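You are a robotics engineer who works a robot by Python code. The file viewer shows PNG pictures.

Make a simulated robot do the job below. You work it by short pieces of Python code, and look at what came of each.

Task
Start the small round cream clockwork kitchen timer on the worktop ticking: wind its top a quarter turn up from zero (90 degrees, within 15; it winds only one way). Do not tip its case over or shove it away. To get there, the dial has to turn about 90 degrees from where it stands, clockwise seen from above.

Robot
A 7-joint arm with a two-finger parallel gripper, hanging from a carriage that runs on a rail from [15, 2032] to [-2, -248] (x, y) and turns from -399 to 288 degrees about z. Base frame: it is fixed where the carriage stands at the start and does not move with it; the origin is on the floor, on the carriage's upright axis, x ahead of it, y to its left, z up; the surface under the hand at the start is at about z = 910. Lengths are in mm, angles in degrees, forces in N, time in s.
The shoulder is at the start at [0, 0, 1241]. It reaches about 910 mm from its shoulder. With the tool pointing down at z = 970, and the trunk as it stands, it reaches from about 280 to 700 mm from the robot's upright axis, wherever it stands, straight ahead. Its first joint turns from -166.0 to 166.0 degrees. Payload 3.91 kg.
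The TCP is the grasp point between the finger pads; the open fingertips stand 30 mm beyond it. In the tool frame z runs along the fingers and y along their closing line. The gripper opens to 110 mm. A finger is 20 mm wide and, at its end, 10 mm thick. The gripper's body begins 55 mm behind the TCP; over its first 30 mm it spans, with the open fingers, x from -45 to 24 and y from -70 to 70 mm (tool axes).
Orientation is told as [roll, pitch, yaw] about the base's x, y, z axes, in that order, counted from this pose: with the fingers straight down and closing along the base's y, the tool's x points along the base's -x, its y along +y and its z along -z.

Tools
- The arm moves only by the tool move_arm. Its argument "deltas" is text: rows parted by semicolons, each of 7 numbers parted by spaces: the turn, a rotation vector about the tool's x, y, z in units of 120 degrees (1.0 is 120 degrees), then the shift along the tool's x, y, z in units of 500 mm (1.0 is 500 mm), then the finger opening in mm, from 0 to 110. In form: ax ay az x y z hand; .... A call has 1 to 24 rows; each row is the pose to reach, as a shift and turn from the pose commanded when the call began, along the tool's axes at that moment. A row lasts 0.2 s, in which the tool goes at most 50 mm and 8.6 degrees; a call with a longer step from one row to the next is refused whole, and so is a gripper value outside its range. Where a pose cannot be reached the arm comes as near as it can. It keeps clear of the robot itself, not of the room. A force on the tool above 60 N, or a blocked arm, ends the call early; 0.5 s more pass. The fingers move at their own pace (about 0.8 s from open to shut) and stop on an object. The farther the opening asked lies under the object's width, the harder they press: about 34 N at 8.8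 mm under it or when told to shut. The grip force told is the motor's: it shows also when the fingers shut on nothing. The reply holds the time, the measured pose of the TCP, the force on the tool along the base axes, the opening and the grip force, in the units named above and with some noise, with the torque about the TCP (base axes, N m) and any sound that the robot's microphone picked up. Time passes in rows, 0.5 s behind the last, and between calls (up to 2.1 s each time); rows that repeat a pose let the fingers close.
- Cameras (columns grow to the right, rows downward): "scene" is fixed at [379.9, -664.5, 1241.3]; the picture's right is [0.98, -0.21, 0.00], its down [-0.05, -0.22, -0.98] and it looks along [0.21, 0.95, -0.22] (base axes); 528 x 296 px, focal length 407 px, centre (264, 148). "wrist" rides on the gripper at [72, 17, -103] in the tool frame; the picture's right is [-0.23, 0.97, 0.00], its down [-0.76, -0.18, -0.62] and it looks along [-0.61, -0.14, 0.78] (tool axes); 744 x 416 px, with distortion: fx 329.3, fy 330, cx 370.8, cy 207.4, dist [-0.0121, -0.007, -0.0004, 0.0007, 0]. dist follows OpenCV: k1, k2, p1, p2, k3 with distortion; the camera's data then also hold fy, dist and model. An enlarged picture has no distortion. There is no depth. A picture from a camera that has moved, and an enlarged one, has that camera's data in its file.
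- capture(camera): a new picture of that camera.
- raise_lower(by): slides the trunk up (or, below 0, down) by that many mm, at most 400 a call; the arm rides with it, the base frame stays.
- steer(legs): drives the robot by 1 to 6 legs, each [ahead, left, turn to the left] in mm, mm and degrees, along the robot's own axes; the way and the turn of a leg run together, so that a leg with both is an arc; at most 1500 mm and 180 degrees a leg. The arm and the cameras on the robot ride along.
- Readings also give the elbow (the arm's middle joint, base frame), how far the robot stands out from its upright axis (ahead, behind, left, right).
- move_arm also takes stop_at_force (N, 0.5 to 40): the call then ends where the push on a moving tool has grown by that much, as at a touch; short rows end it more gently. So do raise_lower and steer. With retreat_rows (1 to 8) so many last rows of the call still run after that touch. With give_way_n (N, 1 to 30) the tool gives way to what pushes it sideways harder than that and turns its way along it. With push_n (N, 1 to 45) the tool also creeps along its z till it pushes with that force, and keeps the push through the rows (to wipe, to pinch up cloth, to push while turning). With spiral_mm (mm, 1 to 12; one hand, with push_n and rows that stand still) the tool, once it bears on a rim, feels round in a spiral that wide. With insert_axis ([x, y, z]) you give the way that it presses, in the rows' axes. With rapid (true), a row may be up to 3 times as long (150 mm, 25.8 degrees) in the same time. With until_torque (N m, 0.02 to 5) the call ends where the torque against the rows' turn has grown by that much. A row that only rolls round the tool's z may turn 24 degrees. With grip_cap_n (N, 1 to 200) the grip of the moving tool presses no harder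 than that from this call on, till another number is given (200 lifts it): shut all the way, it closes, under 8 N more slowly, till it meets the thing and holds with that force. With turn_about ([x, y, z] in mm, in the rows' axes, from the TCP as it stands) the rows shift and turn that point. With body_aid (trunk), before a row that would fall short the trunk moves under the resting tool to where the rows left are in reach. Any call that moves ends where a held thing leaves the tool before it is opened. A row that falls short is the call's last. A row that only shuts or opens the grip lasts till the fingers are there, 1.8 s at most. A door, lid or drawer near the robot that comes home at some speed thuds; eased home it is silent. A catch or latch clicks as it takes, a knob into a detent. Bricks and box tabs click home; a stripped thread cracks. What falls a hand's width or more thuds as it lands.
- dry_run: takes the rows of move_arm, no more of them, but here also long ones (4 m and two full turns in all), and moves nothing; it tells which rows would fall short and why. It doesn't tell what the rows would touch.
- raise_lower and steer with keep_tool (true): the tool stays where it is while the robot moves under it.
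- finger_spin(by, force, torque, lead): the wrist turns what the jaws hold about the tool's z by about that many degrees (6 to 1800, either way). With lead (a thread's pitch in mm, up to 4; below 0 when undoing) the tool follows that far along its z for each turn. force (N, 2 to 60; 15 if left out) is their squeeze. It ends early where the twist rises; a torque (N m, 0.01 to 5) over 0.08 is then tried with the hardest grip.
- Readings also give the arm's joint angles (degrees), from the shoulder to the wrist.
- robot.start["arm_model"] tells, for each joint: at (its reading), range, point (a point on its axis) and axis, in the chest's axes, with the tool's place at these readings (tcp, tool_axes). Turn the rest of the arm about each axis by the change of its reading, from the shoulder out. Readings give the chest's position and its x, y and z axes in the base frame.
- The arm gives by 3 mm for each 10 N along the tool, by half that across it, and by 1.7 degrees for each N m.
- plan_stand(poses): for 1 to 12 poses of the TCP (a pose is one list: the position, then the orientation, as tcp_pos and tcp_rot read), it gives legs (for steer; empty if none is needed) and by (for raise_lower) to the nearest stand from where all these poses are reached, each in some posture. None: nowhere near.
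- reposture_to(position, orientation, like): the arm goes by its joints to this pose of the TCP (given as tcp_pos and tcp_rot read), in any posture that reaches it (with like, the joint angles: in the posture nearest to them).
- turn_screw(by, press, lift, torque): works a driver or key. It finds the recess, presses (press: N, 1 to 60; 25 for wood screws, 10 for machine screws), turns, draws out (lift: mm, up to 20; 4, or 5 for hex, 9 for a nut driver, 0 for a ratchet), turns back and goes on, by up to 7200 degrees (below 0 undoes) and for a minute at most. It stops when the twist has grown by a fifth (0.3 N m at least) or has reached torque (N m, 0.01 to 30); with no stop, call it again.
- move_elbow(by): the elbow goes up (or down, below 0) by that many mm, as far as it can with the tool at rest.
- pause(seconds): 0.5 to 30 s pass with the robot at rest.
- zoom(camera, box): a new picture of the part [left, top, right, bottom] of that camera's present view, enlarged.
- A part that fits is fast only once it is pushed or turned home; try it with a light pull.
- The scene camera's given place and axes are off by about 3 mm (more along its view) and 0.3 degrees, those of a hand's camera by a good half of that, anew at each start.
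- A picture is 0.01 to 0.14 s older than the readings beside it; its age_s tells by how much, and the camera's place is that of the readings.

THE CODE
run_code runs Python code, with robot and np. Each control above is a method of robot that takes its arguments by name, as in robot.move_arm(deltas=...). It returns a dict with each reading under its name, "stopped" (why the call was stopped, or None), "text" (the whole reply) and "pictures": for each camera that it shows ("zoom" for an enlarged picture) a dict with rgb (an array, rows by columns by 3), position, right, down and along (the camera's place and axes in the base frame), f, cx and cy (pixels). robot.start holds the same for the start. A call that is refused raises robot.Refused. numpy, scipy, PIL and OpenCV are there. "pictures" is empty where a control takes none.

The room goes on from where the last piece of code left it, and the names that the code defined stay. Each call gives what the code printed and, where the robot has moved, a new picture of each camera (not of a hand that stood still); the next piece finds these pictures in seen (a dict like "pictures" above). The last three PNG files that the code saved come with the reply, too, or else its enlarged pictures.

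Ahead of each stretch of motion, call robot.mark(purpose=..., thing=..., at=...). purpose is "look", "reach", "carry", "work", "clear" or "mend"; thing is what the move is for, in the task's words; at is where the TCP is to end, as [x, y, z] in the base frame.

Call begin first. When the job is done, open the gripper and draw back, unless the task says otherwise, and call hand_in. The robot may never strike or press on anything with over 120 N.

Request:
begin()

```text
The code runs in /workdir/runs/start0.
time_s: 0.0
tcp_pos: [529.9, -117.2, 1119.0]
tcp_rot: [0.0, 0.0, 0.0]
contact_force: [-0.3, -0.2, -0.1]
wrist_torque: [0.01, 0.02, 0.01]
width: 110.1
gripper_force: 0.0
joint angles: [51.7, 78.3, -64.2, 89.7, 76.9, -115.2, 32.3]
elbow: [243.6, -253.6, 1184.7]
trunk travel left (down, up): [-163.0, 417.0]
robot x, y, heading: [3.0, 4.8, 0.1]
stands out: [585.0, 100.0, 100.0, 337.0]
chest position: [0.5, 0.5, 1241.7]
chest axes: [[1.0, 0.0, 0.0], [0.0, 1.0, 0.0], [0.0, 0.0, 1.0]]
at 0 s; pictures: scene, wrist
```

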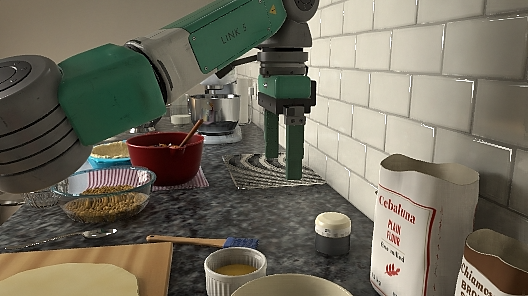

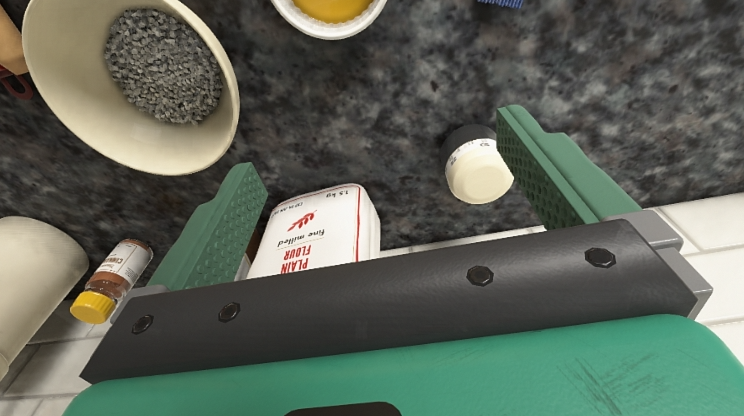

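```python
from PIL import Image
s=robot.start
for k,p in s['pictures'].items():
    print(k,{a:b for a,b in p.items() if a!='rgb'})
print(s['arm_model'])
z1=robot.zoom(camera='scene',box=[295,200,375,270])
z2=robot.zoom(camera='wrist',box=[420,110,540,220])
for i,z in enumerate([z1,z2]):
    p=z['pictures']['zoom']
    print({a:b for a,b in p.items() if a!='rgb'},p['rgb'].shape)
    Image.fromarray(p['rgb']).save(f'z{i}.png')
```

```text
scene {'position': array([ 379.9, -664.5, 1241.3]), 'right': array([ 0.9767, -0.2146,  0.    ]), 'down': array([-0.0476, -0.2167, -0.9751]), 'along': array([ 0.2093,  0.9524, -0.2218]), 'f': 406.6, 'cx': 264.0, 'cy': 148.0, 'age_s': 0.059}
wrist {'position': array([ 457.7,  -99.8, 1221.9]), 'right': array([ 0.2256,  0.9742, -0.001 ]), 'down': array([ 0.7618, -0.1759,  0.6235]), 'along': array([ 0.6073, -0.1414, -0.7819]), 'f': 329.3, 'cx': 370.8, 'cy': 207.4, 'fy': 330.0, 'dist': array([-0.0121, -0.007 , -0.0004,  0.0007,  0.    ]), 'model': 'radial', 'age_s': 0.027}
{'at': [51.69, 78.28, -64.19, 89.66, 76.86, -115.17, 32.32], 'range': [[-164.0, 164.0], [-66.0, 124.0], [-147.0, 147.0], [2.0, 147.0], [-164.0, 164.0], [-115.0, 115.0], [-172.0, 172.0]], 'point': [[0.0, 0.0, 102.8], [0.0, 0.0, 0.0], [64.8, -82.0, -21.6], [244.4, -254.9, -56.2], [351.3, -230.4, -17.1], [530.4, -117.1, 82.5], [530.4, -117.1, 12.5]], 'axis': [[0.0, 0.0, -1.0], [-0.7846, -0.62, 0.0], [0.607, -0.7683, -0.2031], [-0.2282, -0.4133, 0.8815], [0.7648, 0.4842, 0.425], [0.5348, -0.845, 0.0001], [-0.0001, -0.0002, -1.0]], 'slides': [False, False, False, False, False, False, False], 'tcp': [530.4, -117.1, -122.5], 'tool_axes': [[-1.0, -0.0003, 0.0001], [-0.0003, 1.0, -0.0002], [-0.0001, -0.0002, -1.0]]}
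{'position': array([ 379.9, -664.5, 1241.3]), 'right': array([ 0.9767, -0.2146,  0.    ]), 'down': array([-0.0476, -0.2167, -0.9751]), 'along': array([ 0.2093,  0.9524, -0.2218]), 'f': 1719.4, 'cx': -36.2, 'cy': -219.9, 'age_s': 0.059} (296, 528, 3)
{'position': array([ 457.7,  -99.8, 1221.9]), 'right': array([ 0.2256,  0.9742, -0.001 ]), 'down': array([ 0.7618, -0.1759,  0.6235]), 'along': array([ 0.6073, -0.1414, -0.7819]), 'f': 1245.5, 'cx': -42.3, 'cy': 368.9, 'age_s': 0.027} (417, 744, 3)
at 0 s; pictures: z0.png, z1.png
```

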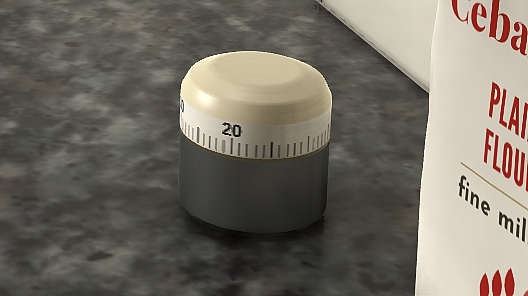

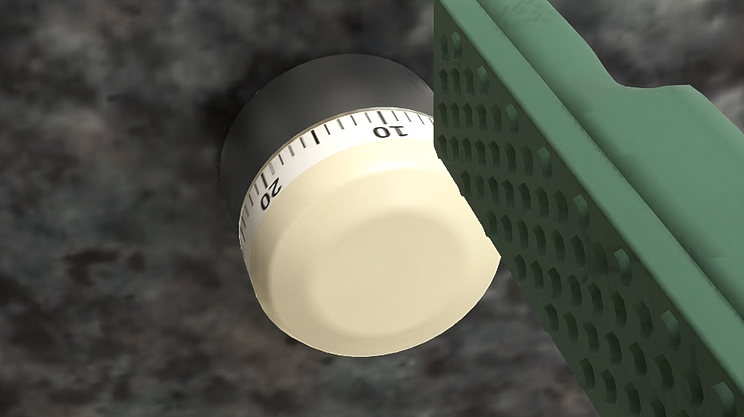

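```python
import cv2
P1=z1['pictures']['zoom'];P2=z2['pictures']['zoom']
def ray(p,u,v):
    d=p['along']+p['right']*(u-p['cx'])/p['f']+p['down']*(v-p['cy'])/p.get('fy',p['f'])
    return p['position'],d/np.linalg.norm(d)
def proj(p,X):
    X=np.atleast_2d(X)-p['position']
    z=X@p['along'];x=X@p['right']/z;y=X@p['down']/z
    if 'dist' in p:
        k1,k2,p1,p2,k3=p['dist'];r2=x*x+y*y
        g=1+k1*r2+k2*r2**2
        x,y=x*g+2*p1*x*y+p2*(r2+2*x*x),y*g+p1*(r2+2*y*y)+2*p2*x*y
    return np.c_[x*p['f']+p['cx'],y*p.get('fy',p['f'])+p['cy']]
def tri(rs):
    A=sum(np.eye(3)-np.outer(d,d) for o,d in rs);b=sum((np.eye(3)-np.outer(d,d))@o for o,d in rs)
    X=np.linalg.solve(A,b);return X,[np.linalg.norm(np.cross(X-o,d)) for o,d in rs]
def onz(p,u,v,z):
    o,d=ray(p,u,v);return o+d*(z-o[2])/d[2]
print('top',tri([ray(P1,256,69),ray(P2,392,265)]))
print('20',tri([ray(P1,232,129),ray(P2,271,195)]))
print('20 tick bottom',tri([ray(P1,232,154),ray(P2,260,174)]))
print('15 tick bottom',tri([ray(P1,198,144),ray(P2,313,130)]))
za=robot.zoom(camera='scene',box=[290,208,378,258])['pictures']['zoom']
zb=robot.zoom(camera='scene',box=[250,120,528,296])['pictures']['zoom']
Image.fromarray(za['rgb']).resize((1056,592),Image.LANCZOS).save('a.png')
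Image.fromarray(zb['rgb']).resize((1056,592),Image.LANCZOS).save('b.png')
```

```text
top (array([645.01356988, -34.79157381, 966.58588335]), [np.float64(2.5484166072432313), np.float64(2.5484166072429884)])
20 (array([626.07513153, -60.12223457, 953.09811201]), [np.float64(3.454170523257956), np.float64(3.454170523258337)])
20 tick bottom (array([626.16814408, -60.8099014 , 942.47084488]), [np.float64(3.3838462163862184), np.float64(3.383846216386069)])
15 tick bottom (array([617.0343062 , -46.86023678, 941.44323441]), [np.float64(3.56510313286512), np.float64(3.565103132865216)])
at 0 s; pictures: a.png, b.png
```

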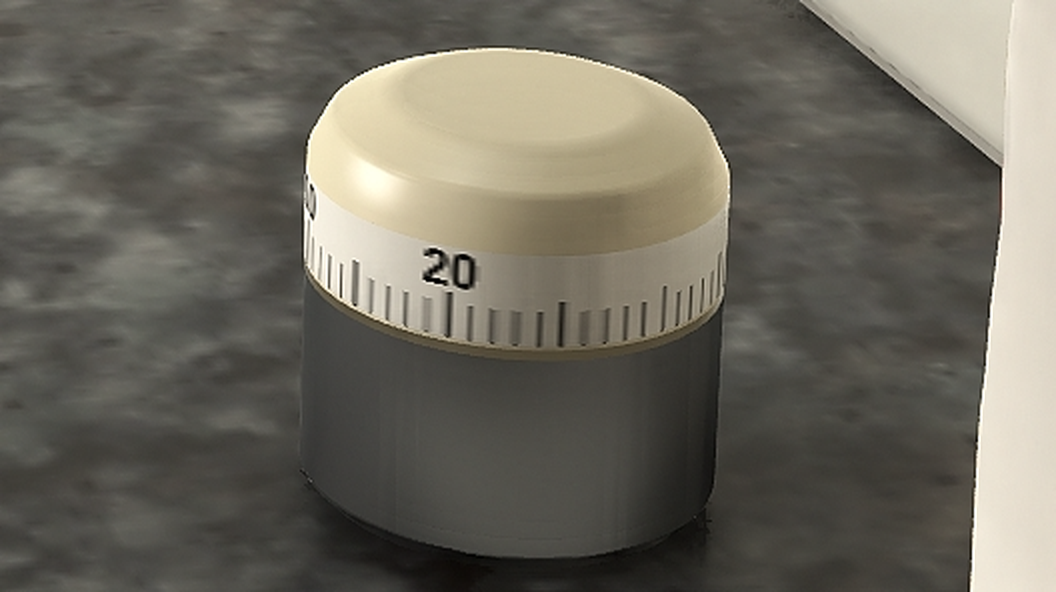

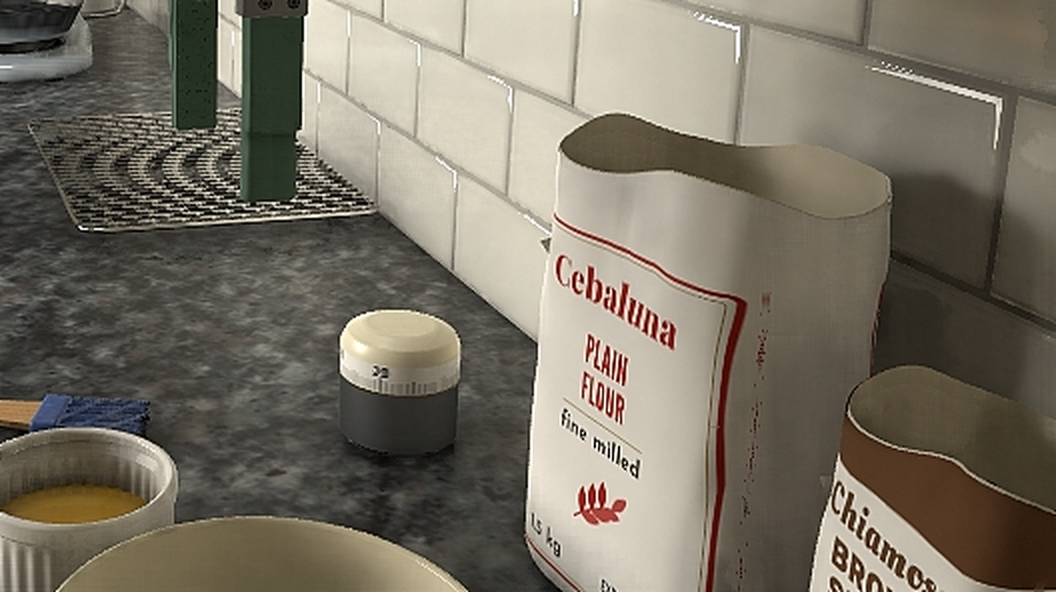

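```python
from scipy.optimize import least_squares
th=np.linspace(0,2*np.pi,1441)
def circ(c,r,z): return np.c_[c[0]+r*np.cos(th),c[1]+r*np.sin(th),np.full_like(th,z)]
def dcurve(p,C,pts):
    uv=proj(p,C);return np.array([np.min(np.linalg.norm(uv-q,axis=1)) for q in pts])
seamS=np.array([[306,272],[340,304],[400,330],[450,343],[520,351],[580,351],[640,341],[690,321],[722,292]])/2
botS=np.array([[303,478],[350,517],[420,543],[520,559],[600,557],[670,536],[710,505]])/2
seamW=np.array([[241,215],[257,176],[283,146],[312,127],[345,114],[380,109],[410,111],[432,117]])
botW=np.array([[221,160],[234,122],[262,88],[300,64],[350,54],[390,59],[420,76]])
for zt in (908,910,912):
  for nm,p,se,bo in (('S',za,seamS,botS),('W',P2,seamW,botW)):
    f=lambda x:np.r_[dcurve(p,circ(x[:2],x[2],x[3]),se),dcurve(p,circ(x[:2],x[2],zt+1),bo)]
    r=least_squares(f,[645,-35,31,940],diff_step=1e-3,x_scale=1)
    print(zt,nm,r.x.round(1),np.abs(r.fun).mean().round(2))
W=s['pictures']['wrist'];S=s['pictures']['scene']
print('wall',onz(zb,380/2,212/2,910),onz(zb,535/2,340/2,910),onz(W,385,250,910),onz(W,540,226,910),onz(W,740,193,910))
print('bag bottom',onz(zb,528/2,555/2,910),onz(W,360,186,910),onz(W,380,225,910),onz(W,280,202,910))
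for zz in (1060,1080,1100): print(zz,onz(zb,560/2,148/2,zz),onz(zb,615/2,114/2,zz),onz(zb,890/2,185/2,zz))
print('brush',onz(S,258,244,915),'ramekin',onz(S,236,262,955))
```

```text
908 S [641.2 -38.8  31.2 940.9] 0.88
908 W [649.5 -36.1  31.  940.8] 0.49
910 S [639.8 -42.1  31.2 942.8] 0.69
910 W [648.4 -36.5  30.9 942.6] 0.5
912 S [638.1 -46.1  30.8 944.4] 0.98
912 W [647.2 -36.9  30.7 944.5] 0.46
wall [766.24348552 311.13039068 910.        ] [766.08853551  49.68362265 910.        ] [ 775.78717143 -154.09047558  910.        ] [777.48185718  45.9703037  910.        ] [776.05352949 269.18363502 910.        ]
bag bottom [ 651.01189161 -169.07942947  910.        ] [ 666.50546249 -161.22559617  910.        ] [ 730.25500406 -151.2771541   910.        ] [ 667.50174958 -260.17370523  910.        ]
1060 [ 719.52620641  -49.57771258 1060.        ] [ 785.51112086   11.10890623 1060.        ] [ 836.54688345 -142.65490554 1060.        ]
1080 [ 682.06054657 -117.41249332 1080.        ] [ 740.76637504  -63.42048222 1080.        ] [ 786.1721583  -200.22193195 1080.        ]
1100 [ 644.59488674 -185.24727406 1100.        ] [ 696.02162922 -137.94987066 1100.        ] [ 735.79743316 -257.78895837 1100.        ]
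brush [512.46910177 -11.6456261  915.        ] ramekin [ 454.30615888 -140.44447959  955.        ]
at 0 s; pictures: none, as the robot has not moved
```

```python
from scipy.spatial.transform import Rotation as Ro
R0=np.diag([-1.,1,-1])
cmd={'p':np.array([529.9,-117.2,1119.0]),'yaw':0.}
def Rt(yaw): return Ro.from_euler('z',yaw,degrees=True).as_matrix()@R0
def rows(ws):
    R=Rt(cmd['yaw']);out=[]
    for p,yaw,w in ws:
        d=R.T@(np.array(p)-cmd['p'])/500
        out.append('0 0 %.5f %.5f %.5f %.5f %.1f'%(-(yaw-cmd['yaw'])/120,*d,w))
    return '; '.join(out)
def ease(n): t=np.arange(1,n+1)/n; return (1-np.cos(np.pi*t))/2
print(robot.dry_run(deltas=rows([([647,-37,1020],0,90),([647,-37,975],0,90),([647,-37,972],-45,90),([647,-37,972],-100,90),([647,-37,1070],-100,90)]))['text'])
```

```text
every row is in reach
at 0 s; pictures: scene, wrist
```

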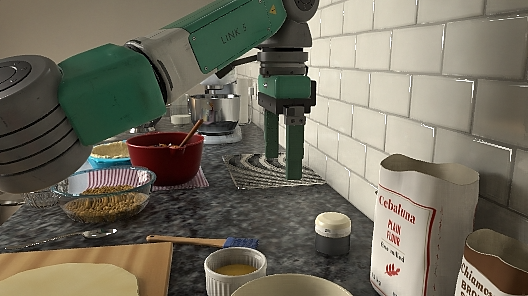

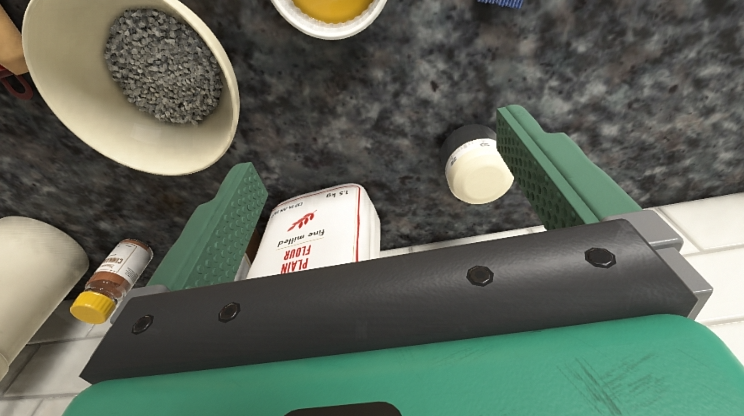

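```python
goal=np.array([647,-37,1018.])
robot.mark(purpose='reach',thing='kitchen timer',at=[647,-37,976])
p0=cmd['p'].copy();ws=[]
for e in ease(8):
    exy=1-(1-e)**1.4; ez=e**1.3
    ws.append((p0+(goal-p0)*np.array([exy,exy,ez]),0,110-24*e))
r=robot.move_arm(deltas=rows(ws));cmd['p']=goal
print(r['text'])
z=robot.zoom(camera='wrist',box=[270,60,490,220])['pictures']['zoom'];W1=z
Image.fromarray(z['rgb']).save('a.png')
z=robot.zoom(camera='scene',box=[260,170,410,260])['pictures']['zoom'];S1=z
Image.fromarray(z['rgb']).resize((1056,592),Image.LANCZOS).save('b.png')
```

```text
time_s: 2.0
tcp_pos: [647.4, -38.2, 1017.2]
tcp_rot: [-0.1, 0.1, -0.1]
contact_force: [0.9, -0.3, -0.3]
wrist_torque: [-0.02, -0.01, -0.01]
width: 86.7
gripper_force: 0.1
joint angles: [31.2, 81.9, -78.6, 58.0, 77.1, -95.3, 25.5]
elbow: [319.6, -150.2, 1199.3]
joints allow a turn about the tool's z of: [150.0, -190.0]
trunk travel left (down, up): [-163.0, 417.0]
robot x, y, heading: [3.0, 4.8, 0.1]
stands out: [699.0, 97.0, 97.0, 228.0]
chest position: [-1.0, -0.2, 1241.4]
chest axes: [[1.0, 0.0, 0.0], [0.0, 1.0, 0.0], [0.0, 0.0, 1.0]]
at 2 s; pictures: scene, wrist, a.png, b.png
```

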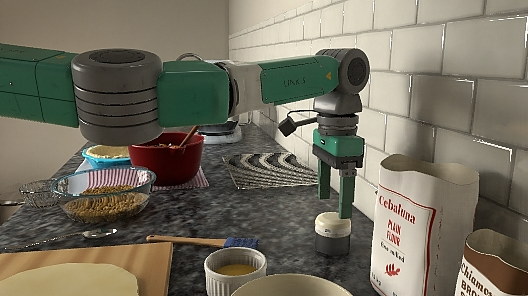

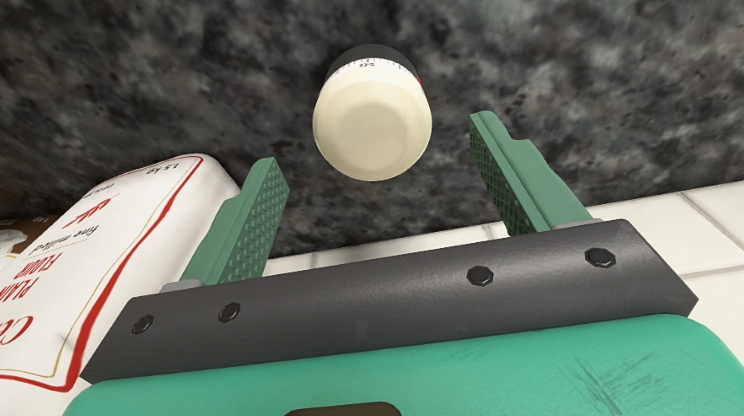

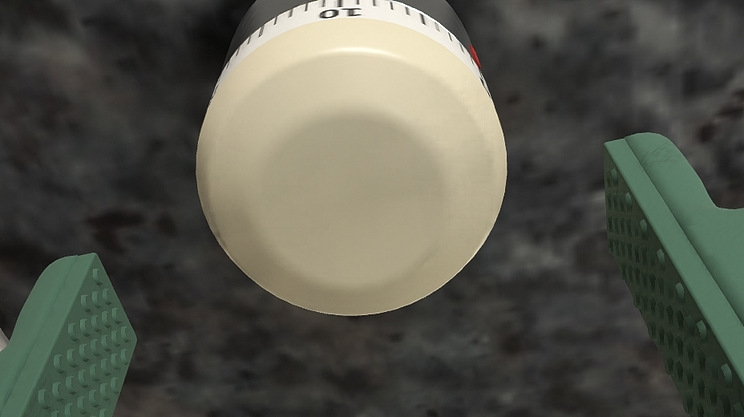

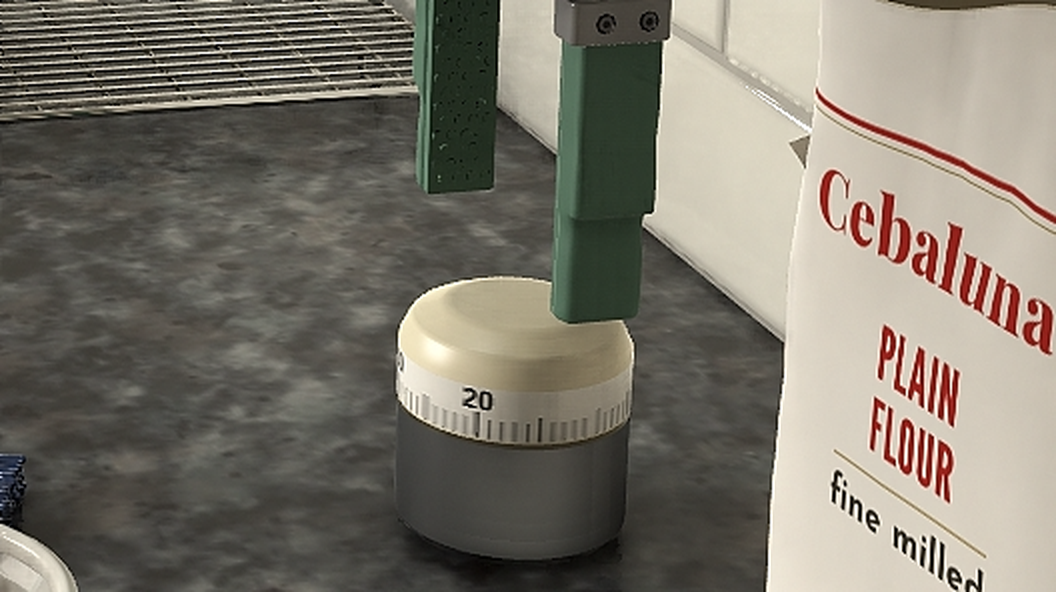

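```python
W2=robot.zoom(camera='wrist',box=[290,35,455,190])['pictures']['zoom']
W3=robot.zoom(camera='wrist',box=[310,40,435,110])['pictures']['zoom']
def overlay(p,curves,pts=(),sc=2):
    im=cv2.resize(p['rgb'],None,fx=sc,fy=sc,interpolation=cv2.INTER_CUBIC).copy()
    for C in curves:
        for q in proj(p,C[::12])*sc: cv2.circle(im,tuple(int(round(v)) for v in q),1,(0,255,255),-1)
    for X in pts:
        q=proj(p,X)[0]*sc; cv2.circle(im,tuple(int(round(v)) for v in q),3,(255,0,255),-1)
    return im
c=[648.4,-36.5]
t=np.array(r['tcp_pos'])
tips=[t+np.array([a,b,-30]) for a in(-10,10) for b in (-43.3,43.3)]
cur=[circ(c,30.9,942.6),circ(c,30.9,911),circ(c,30.9,960)]
Image.fromarray(overlay(W2,cur,tips)).save('a.png')
Image.fromarray(overlay(S1,cur,tips)).save('b.png')
Image.fromarray(overlay(W3,[])).save('c.png')
```

```text
at 2 s; pictures: a.png, b.png, c.png
```

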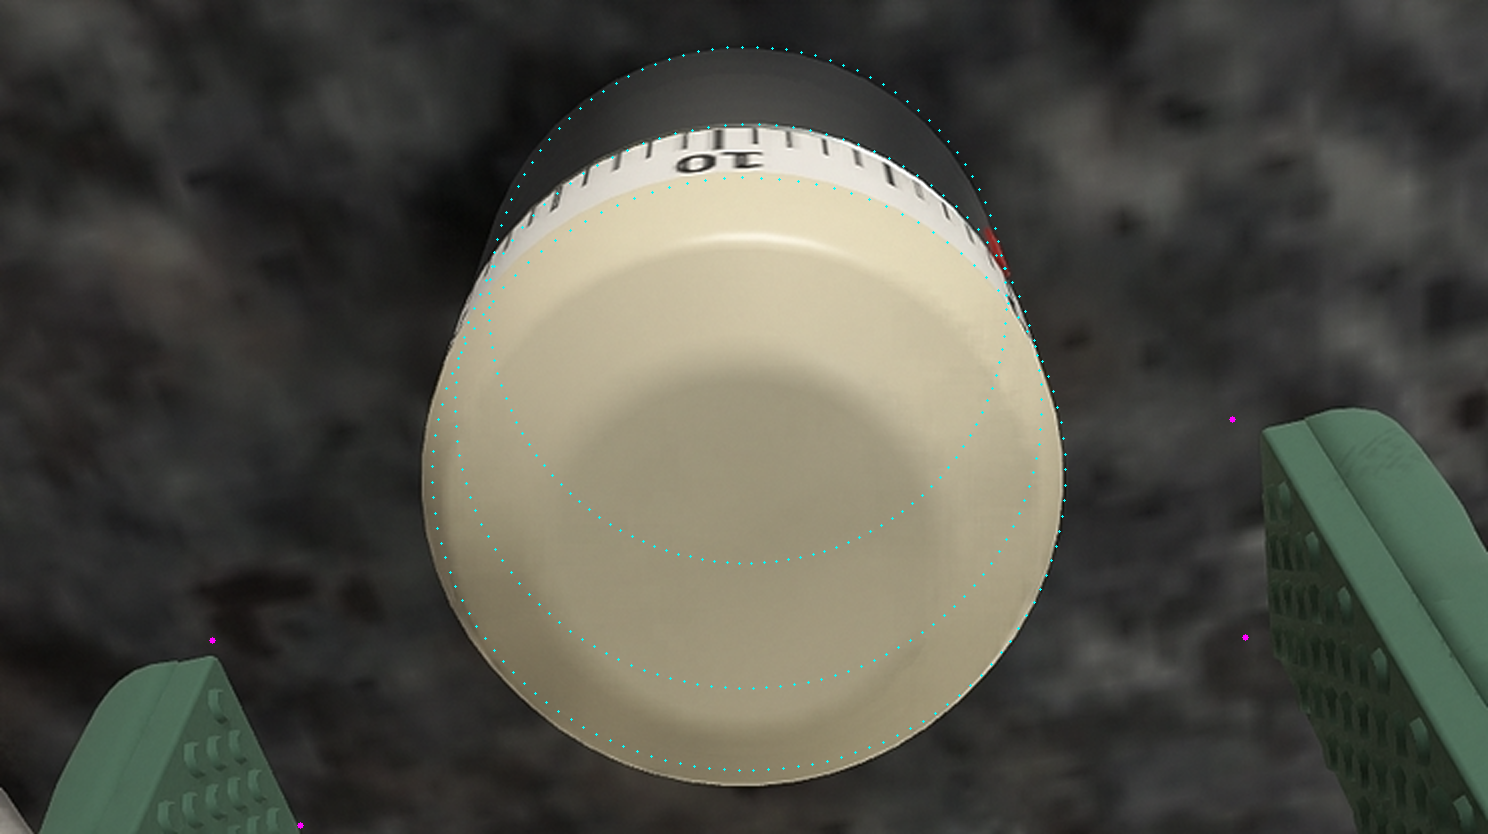

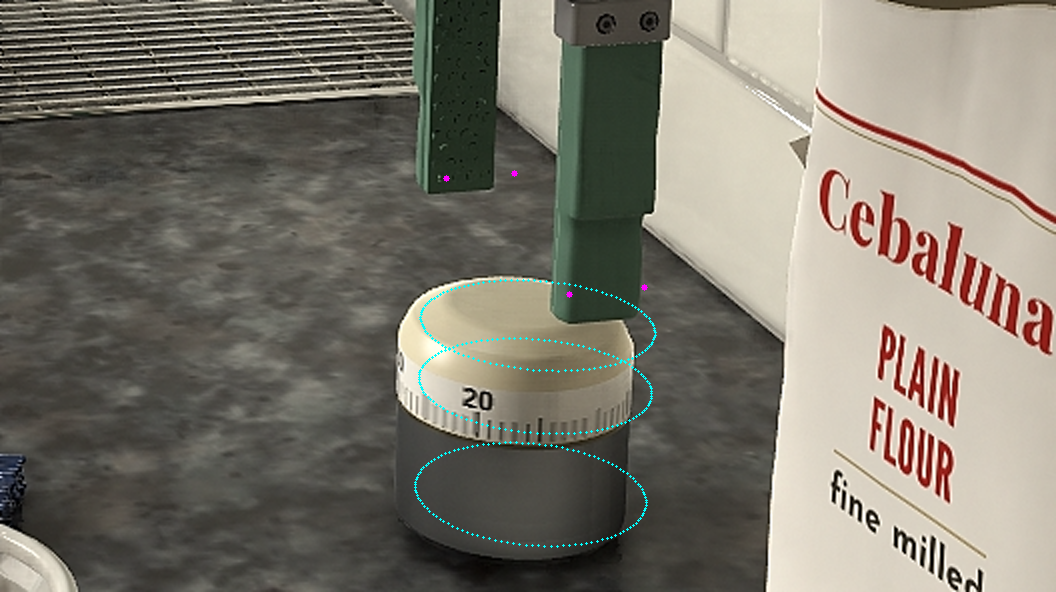

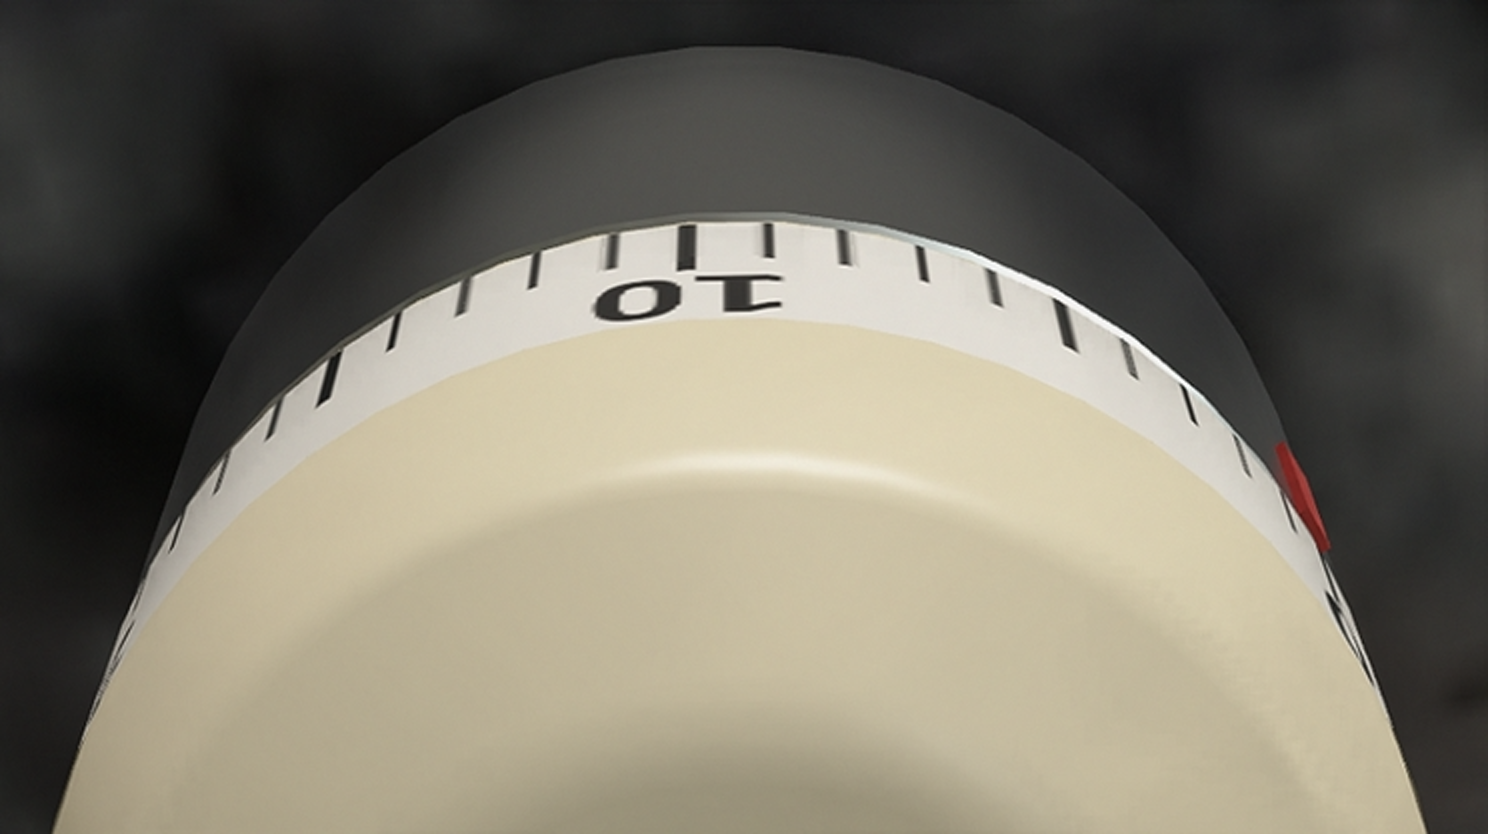

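```python
goal=np.array([647.2,-37.2,978.])
robot.mark(purpose='reach',thing="kitchen timer's top",at=goal.tolist())
p0=cmd['p'].copy()
ws=[(p0+(goal-p0)*e,0,86-8*e) for e in ease(4)]+[(goal,0,50)]
r=robot.move_arm(deltas=rows(ws));cmd['p']=goal
print(r['text'])
S2=robot.zoom(camera='scene',box=[280,200,388,261])['pictures']['zoom']
Image.fromarray(overlay(S2,[])).save('b.png')
W4=robot.zoom(camera='wrist',box=[260,80,490,240])['pictures']['zoom']
Image.fromarray(overlay(W4,cur)).save('a.png')
```

```text
time_s: 3.7
tcp_pos: [646.4, -35.4, 977.8]
tcp_rot: [0.0, 0.1, -0.1]
contact_force: [-0.1, -0.4, 0.4]
wrist_torque: [0.0, 0.03, -0.03]
width: 60.9
gripper_force: 33.8
joint angles: [31.1, 79.4, -81.0, 57.0, 76.3, -91.7, 25.0]
elbow: [318.1, -150.0, 1180.5]
joints allow a turn about the tool's z of: [150.0, -190.0]
trunk travel left (down, up): [-163.0, 417.0]
robot x, y, heading: [3.0, 4.8, 0.1]
stands out: [699.0, 97.0, 97.0, 225.0]
chest position: [0.2, 1.0, 1240.5]
chest axes: [[1.0, 0.0, 0.0], [0.0, 1.0, 0.0], [0.0, 0.0, 1.0]]
at 4 s; pictures: scene, wrist, b.png, a.png
```

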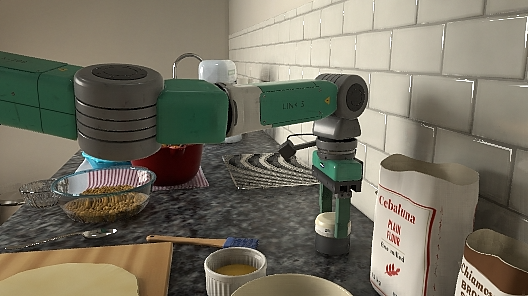

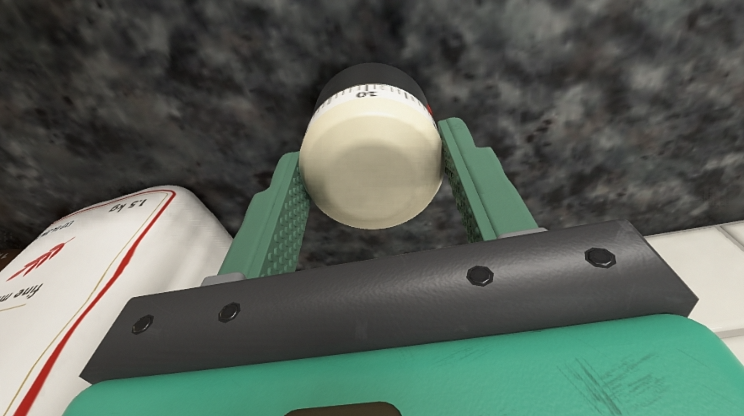

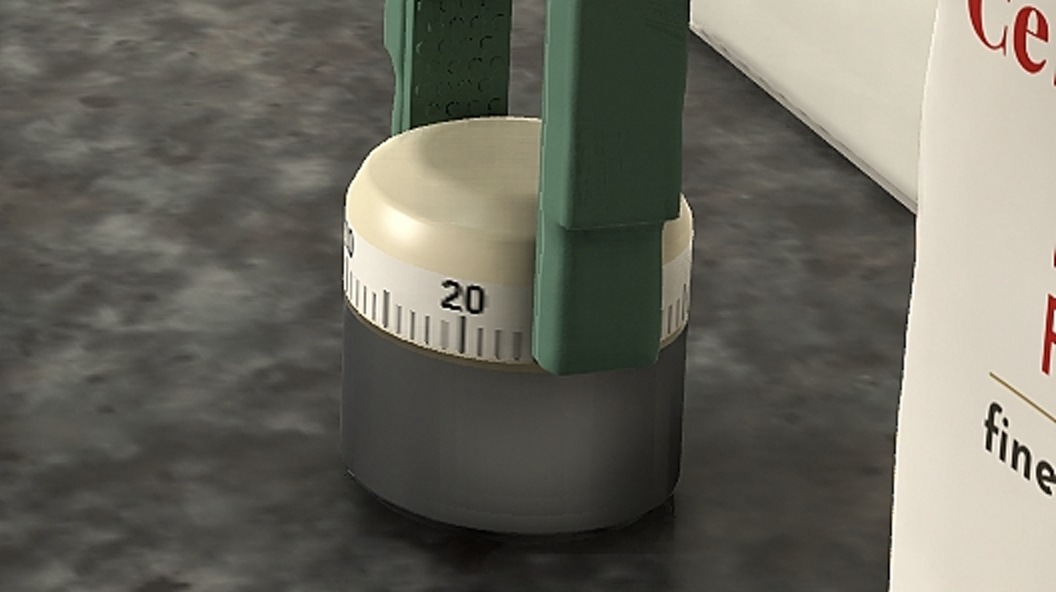

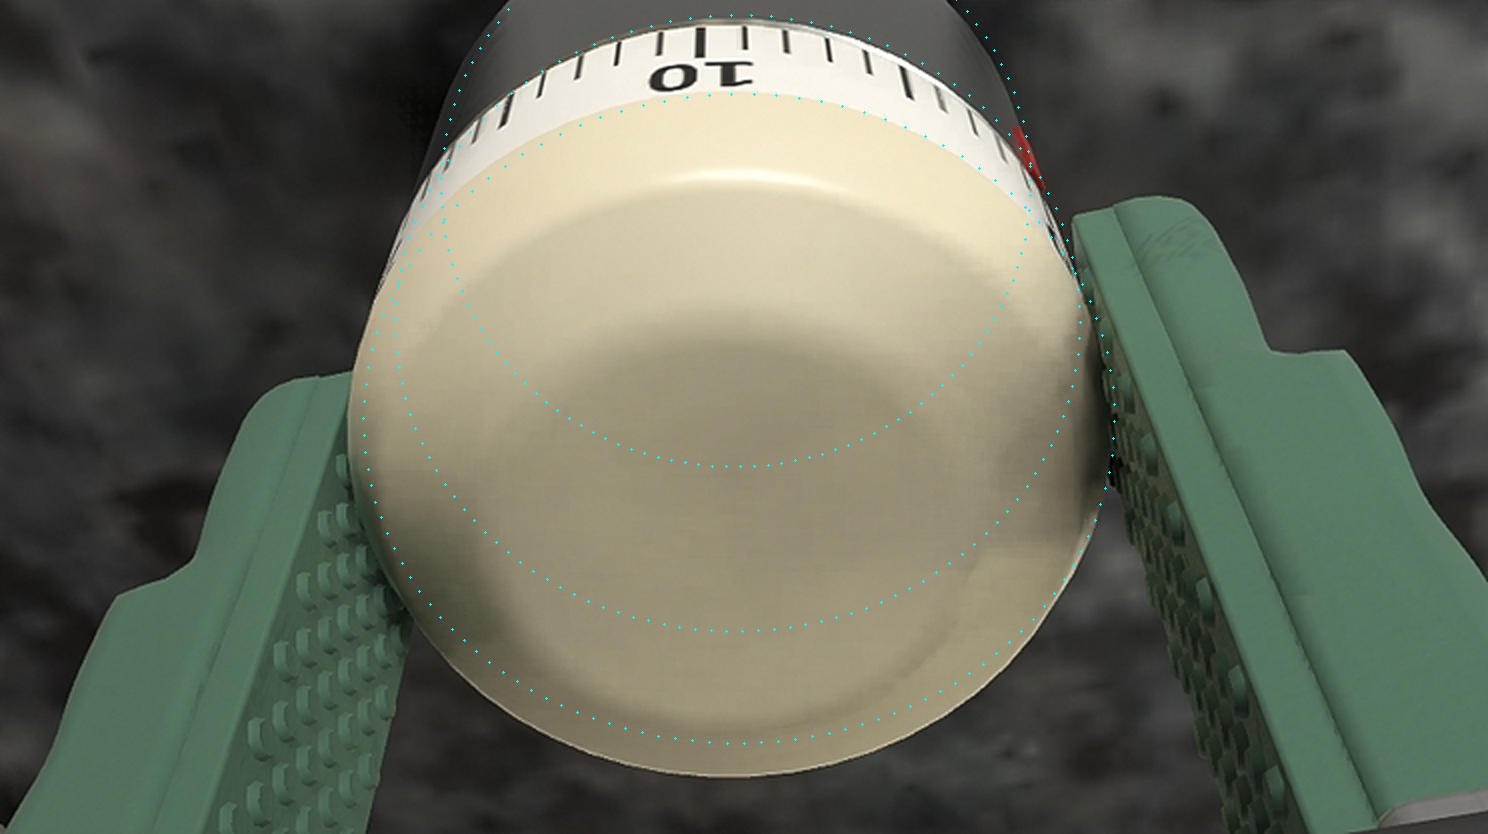

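```python
robot.mark(purpose='work',thing="kitchen timer's top",at=goal.tolist())
ws=[(goal,-a,50) for a in (0,0,0,2,6,12,18,24)]
r=robot.move_arm(deltas=rows(ws),push_n=15);cmd['yaw']=-24
print(r['text'])
def look():
    global S2,W4
    S2=robot.zoom(camera='scene',box=[280,200,388,261])['pictures']['zoom']
    Image.fromarray(overlay(S2,[])).save('b.png')
    W4=robot.zoom(camera='wrist',box=[280,55,470,162])['pictures']['zoom']
    Image.fromarray(overlay(W4,[])).save('a.png')
look()
```

```text
time_s: 5.9
tcp_pos: [647.9, -37.1, 977.3]
tcp_rot: [0.0, 0.1, -23.9]
contact_force: [-3.2, -0.6, 14.2]
wrist_torque: [-0.01, 0.11, -0.01]
width: 60.9
gripper_force: 34.3
joint angles: [30.6, 78.1, -78.4, 56.6, 73.7, -93.0, 48.3]
elbow: [318.8, -145.5, 1176.7]
joints allow a turn about the tool's z of: [130.0, -220.0]
trunk travel left (down, up): [-163.0, 417.0]
robot x, y, heading: [3.0, 4.8, 0.1]
stands out: [700.0, 97.0, 97.0, 224.0]
chest position: [1.4, 0.2, 1241.7]
chest axes: [[1.0, 0.0, 0.0006], [0.0, 1.0, -0.0001], [-0.0006, 0.0001, 1.0]]
at 6 s; pictures: scene, wrist, b.png, a.png
```

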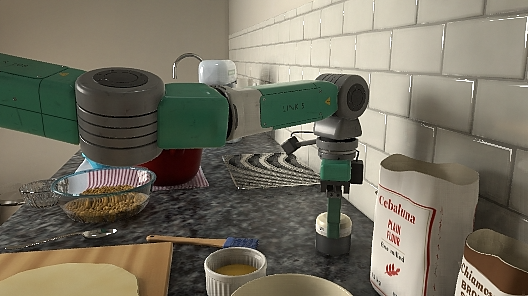

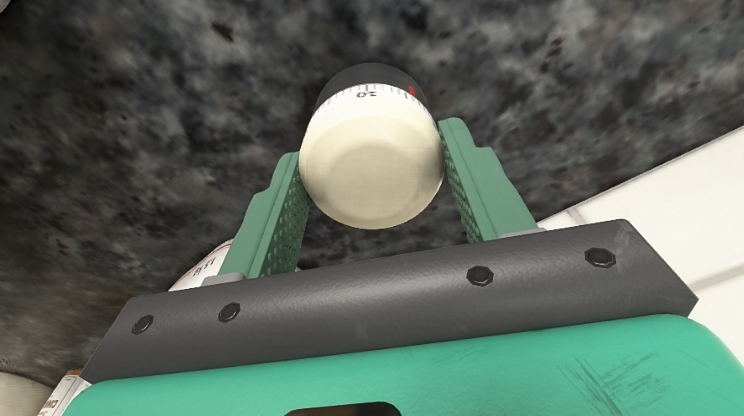

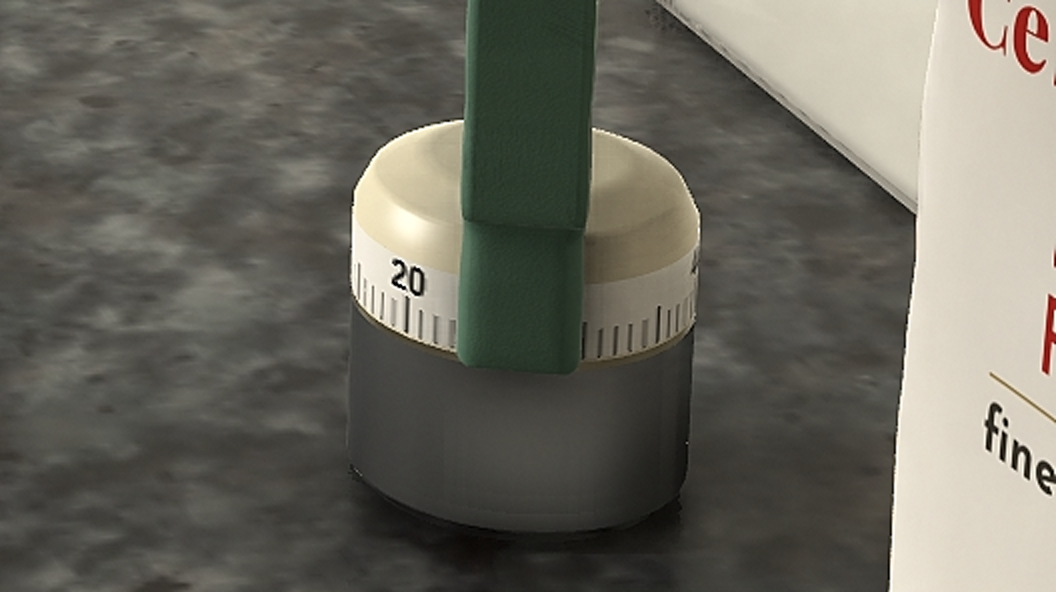

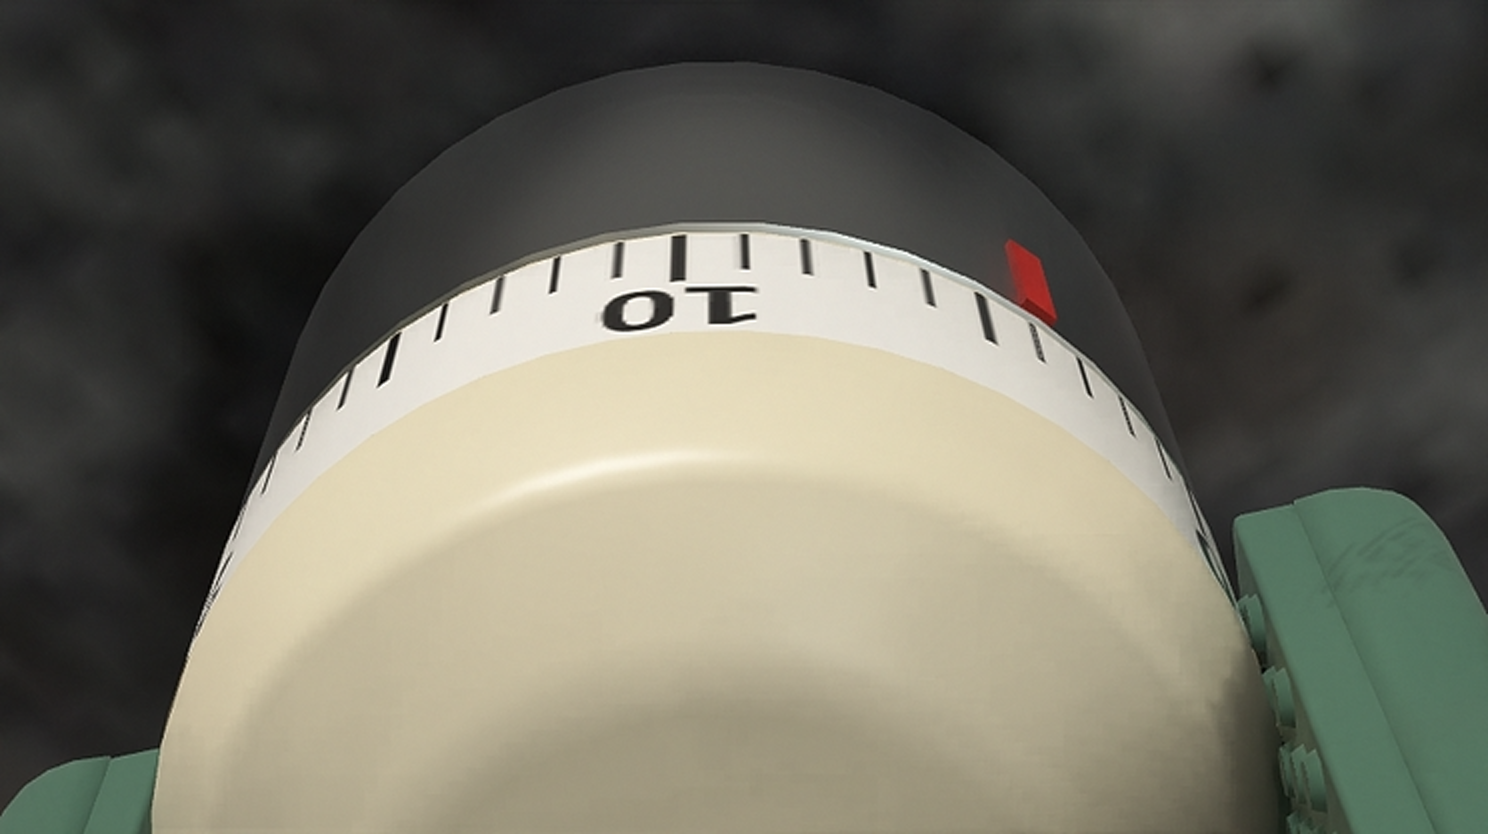

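```python
ws=[(goal,-a,50) for a in (28,35,43,51,59,67,75,82,88,91)]
r=robot.move_arm(deltas=rows(ws),push_n=15);cmd['yaw']=-91
print(r['text'])
look()
```

```text
time_s: 8.4
tcp_pos: [647.7, -37.3, 977.3]
tcp_rot: [0.0, 0.0, -90.8]
contact_force: [-2.5, -0.6, 12.9]
wrist_torque: [0.02, 0.07, 0.02]
width: 60.9
gripper_force: 34.0
joint angles: [29.6, 74.1, -70.2, 56.8, 65.8, -97.0, 113.8]
elbow: [318.1, -138.8, 1151.2]
joints allow a turn about the tool's z of: [60.0, -280.0]
trunk travel left (down, up): [-163.0, 417.0]
robot x, y, heading: [3.0, 4.8, 0.1]
stands out: [705.0, 96.0, 96.0, 220.0]
chest position: [1.4, 0.1, 1241.7]
chest axes: [[1.0, 0.0, 0.0006], [0.0, 1.0, -0.0002], [-0.0006, 0.0002, 1.0]]
at 8 s; pictures: scene, wrist, b.png, a.png
```

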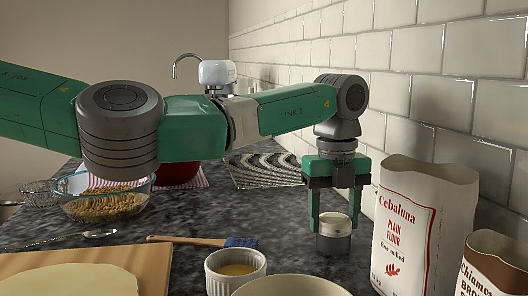

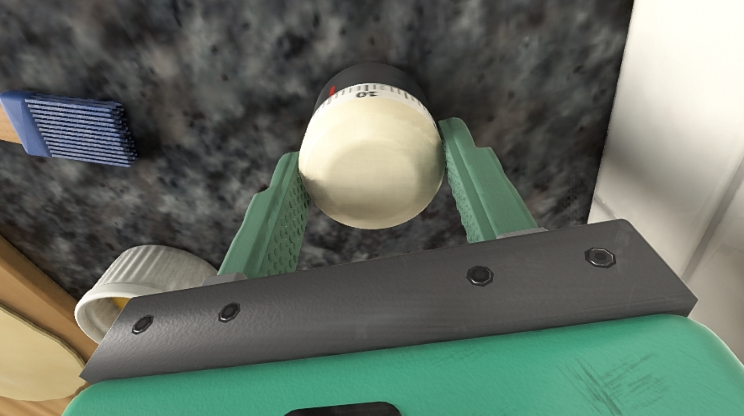

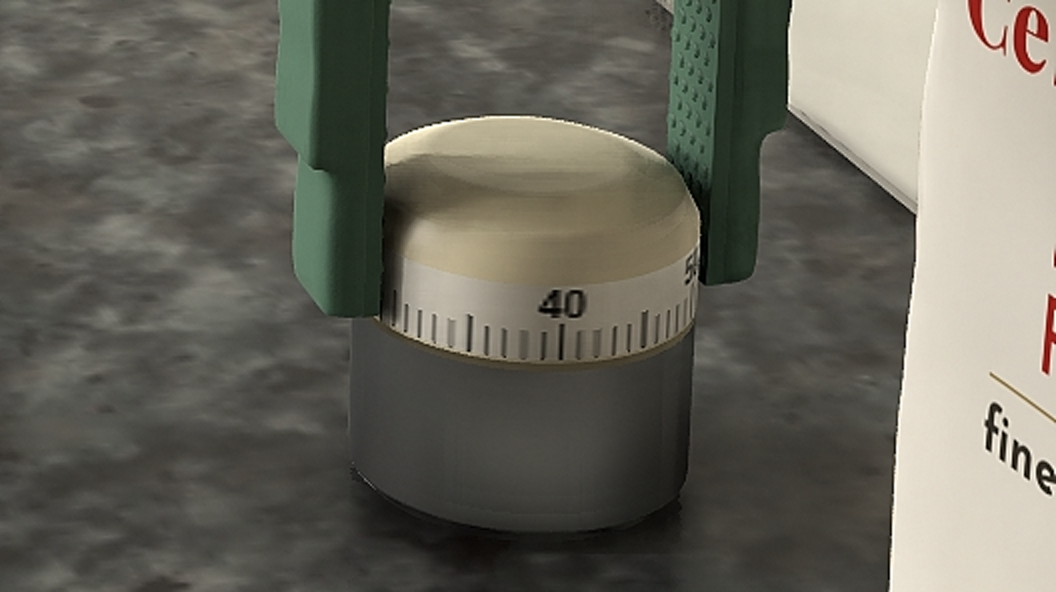

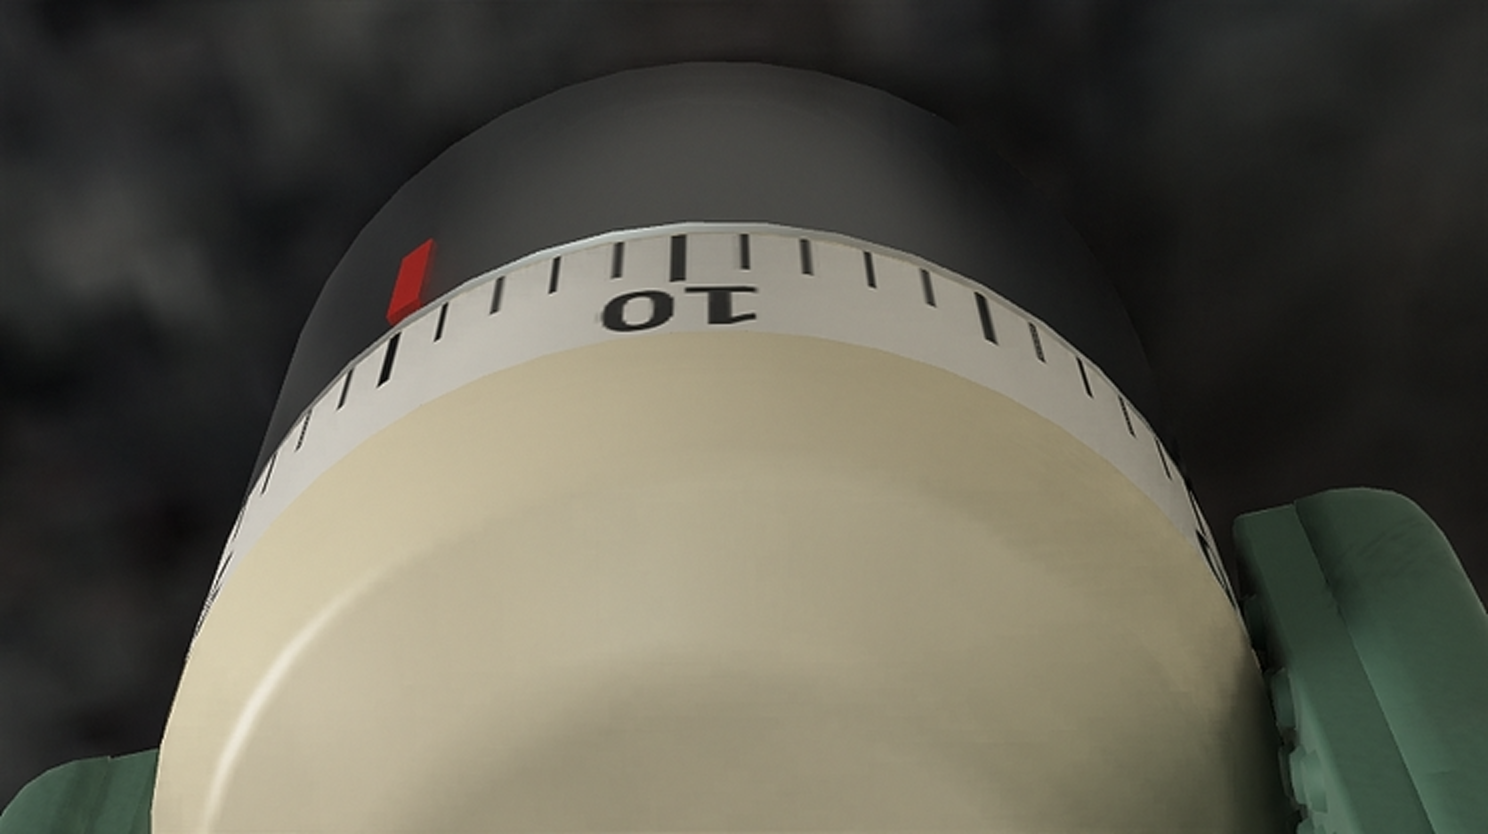

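```python
robot.mark(purpose='clear',thing='kitchen timer',at=[647,-37,1078])
up=np.array([0,0,1.])
ws=[(goal+3.5*up,-91,50),(goal+3.5*up,-91,88)]+[(goal+(3.5+100*e)*up,-91,88+22*e) for e in ease(6)]
r=robot.move_arm(deltas=rows(ws))
print(r['text'])
S2=robot.zoom(camera='scene',box=[280,200,388,261])['pictures']['zoom']
Image.fromarray(overlay(S2,[])).save('b.png')
u,v=proj(r['pictures']['wrist'],[648,-37,942])[0]
W4=robot.zoom(camera='wrist',box=[int(u-90),max(0,int(v-55)),int(u+90),int(v+55)])['pictures']['zoom']
Image.fromarray(overlay(W4,[])).save('a.png')
```

```text
time_s: 10.6
tcp_pos: [646.7, -37.2, 1074.3]
tcp_rot: [0.1, 0.0, -90.8]
contact_force: [0.0, 0.6, -0.5]
wrist_torque: [-0.03, 0.0, 0.02]
width: 107.8
gripper_force: 0.1
joint angles: [29.3, 81.4, -66.1, 57.9, 69.4, -104.9, 115.0]
elbow: [324.9, -143.4, 1204.0]
joints allow a turn about the tool's z of: [60.0, -280.0]
trunk travel left (down, up): [-163.0, 417.0]
robot x, y, heading: [3.0, 4.8, 0.1]
stands out: [716.0, 97.0, 96.0, 223.0]
chest position: [-1.3, -0.6, 1242.1]
chest axes: [[1.0, 0.0, 0.0], [0.0, 1.0, 0.0], [0.0, 0.0, 1.0]]
Traceback (most recent call last):
  File "code10", line 8, in <module>
    u,v=proj(r['pictures']['wrist'],[648,-37,942])[0]
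             ~~~~~~~~~~~~~^^^^^^^^^
KeyError: 'wrist'
at 11 s; pictures: scene, wrist, b.png
```

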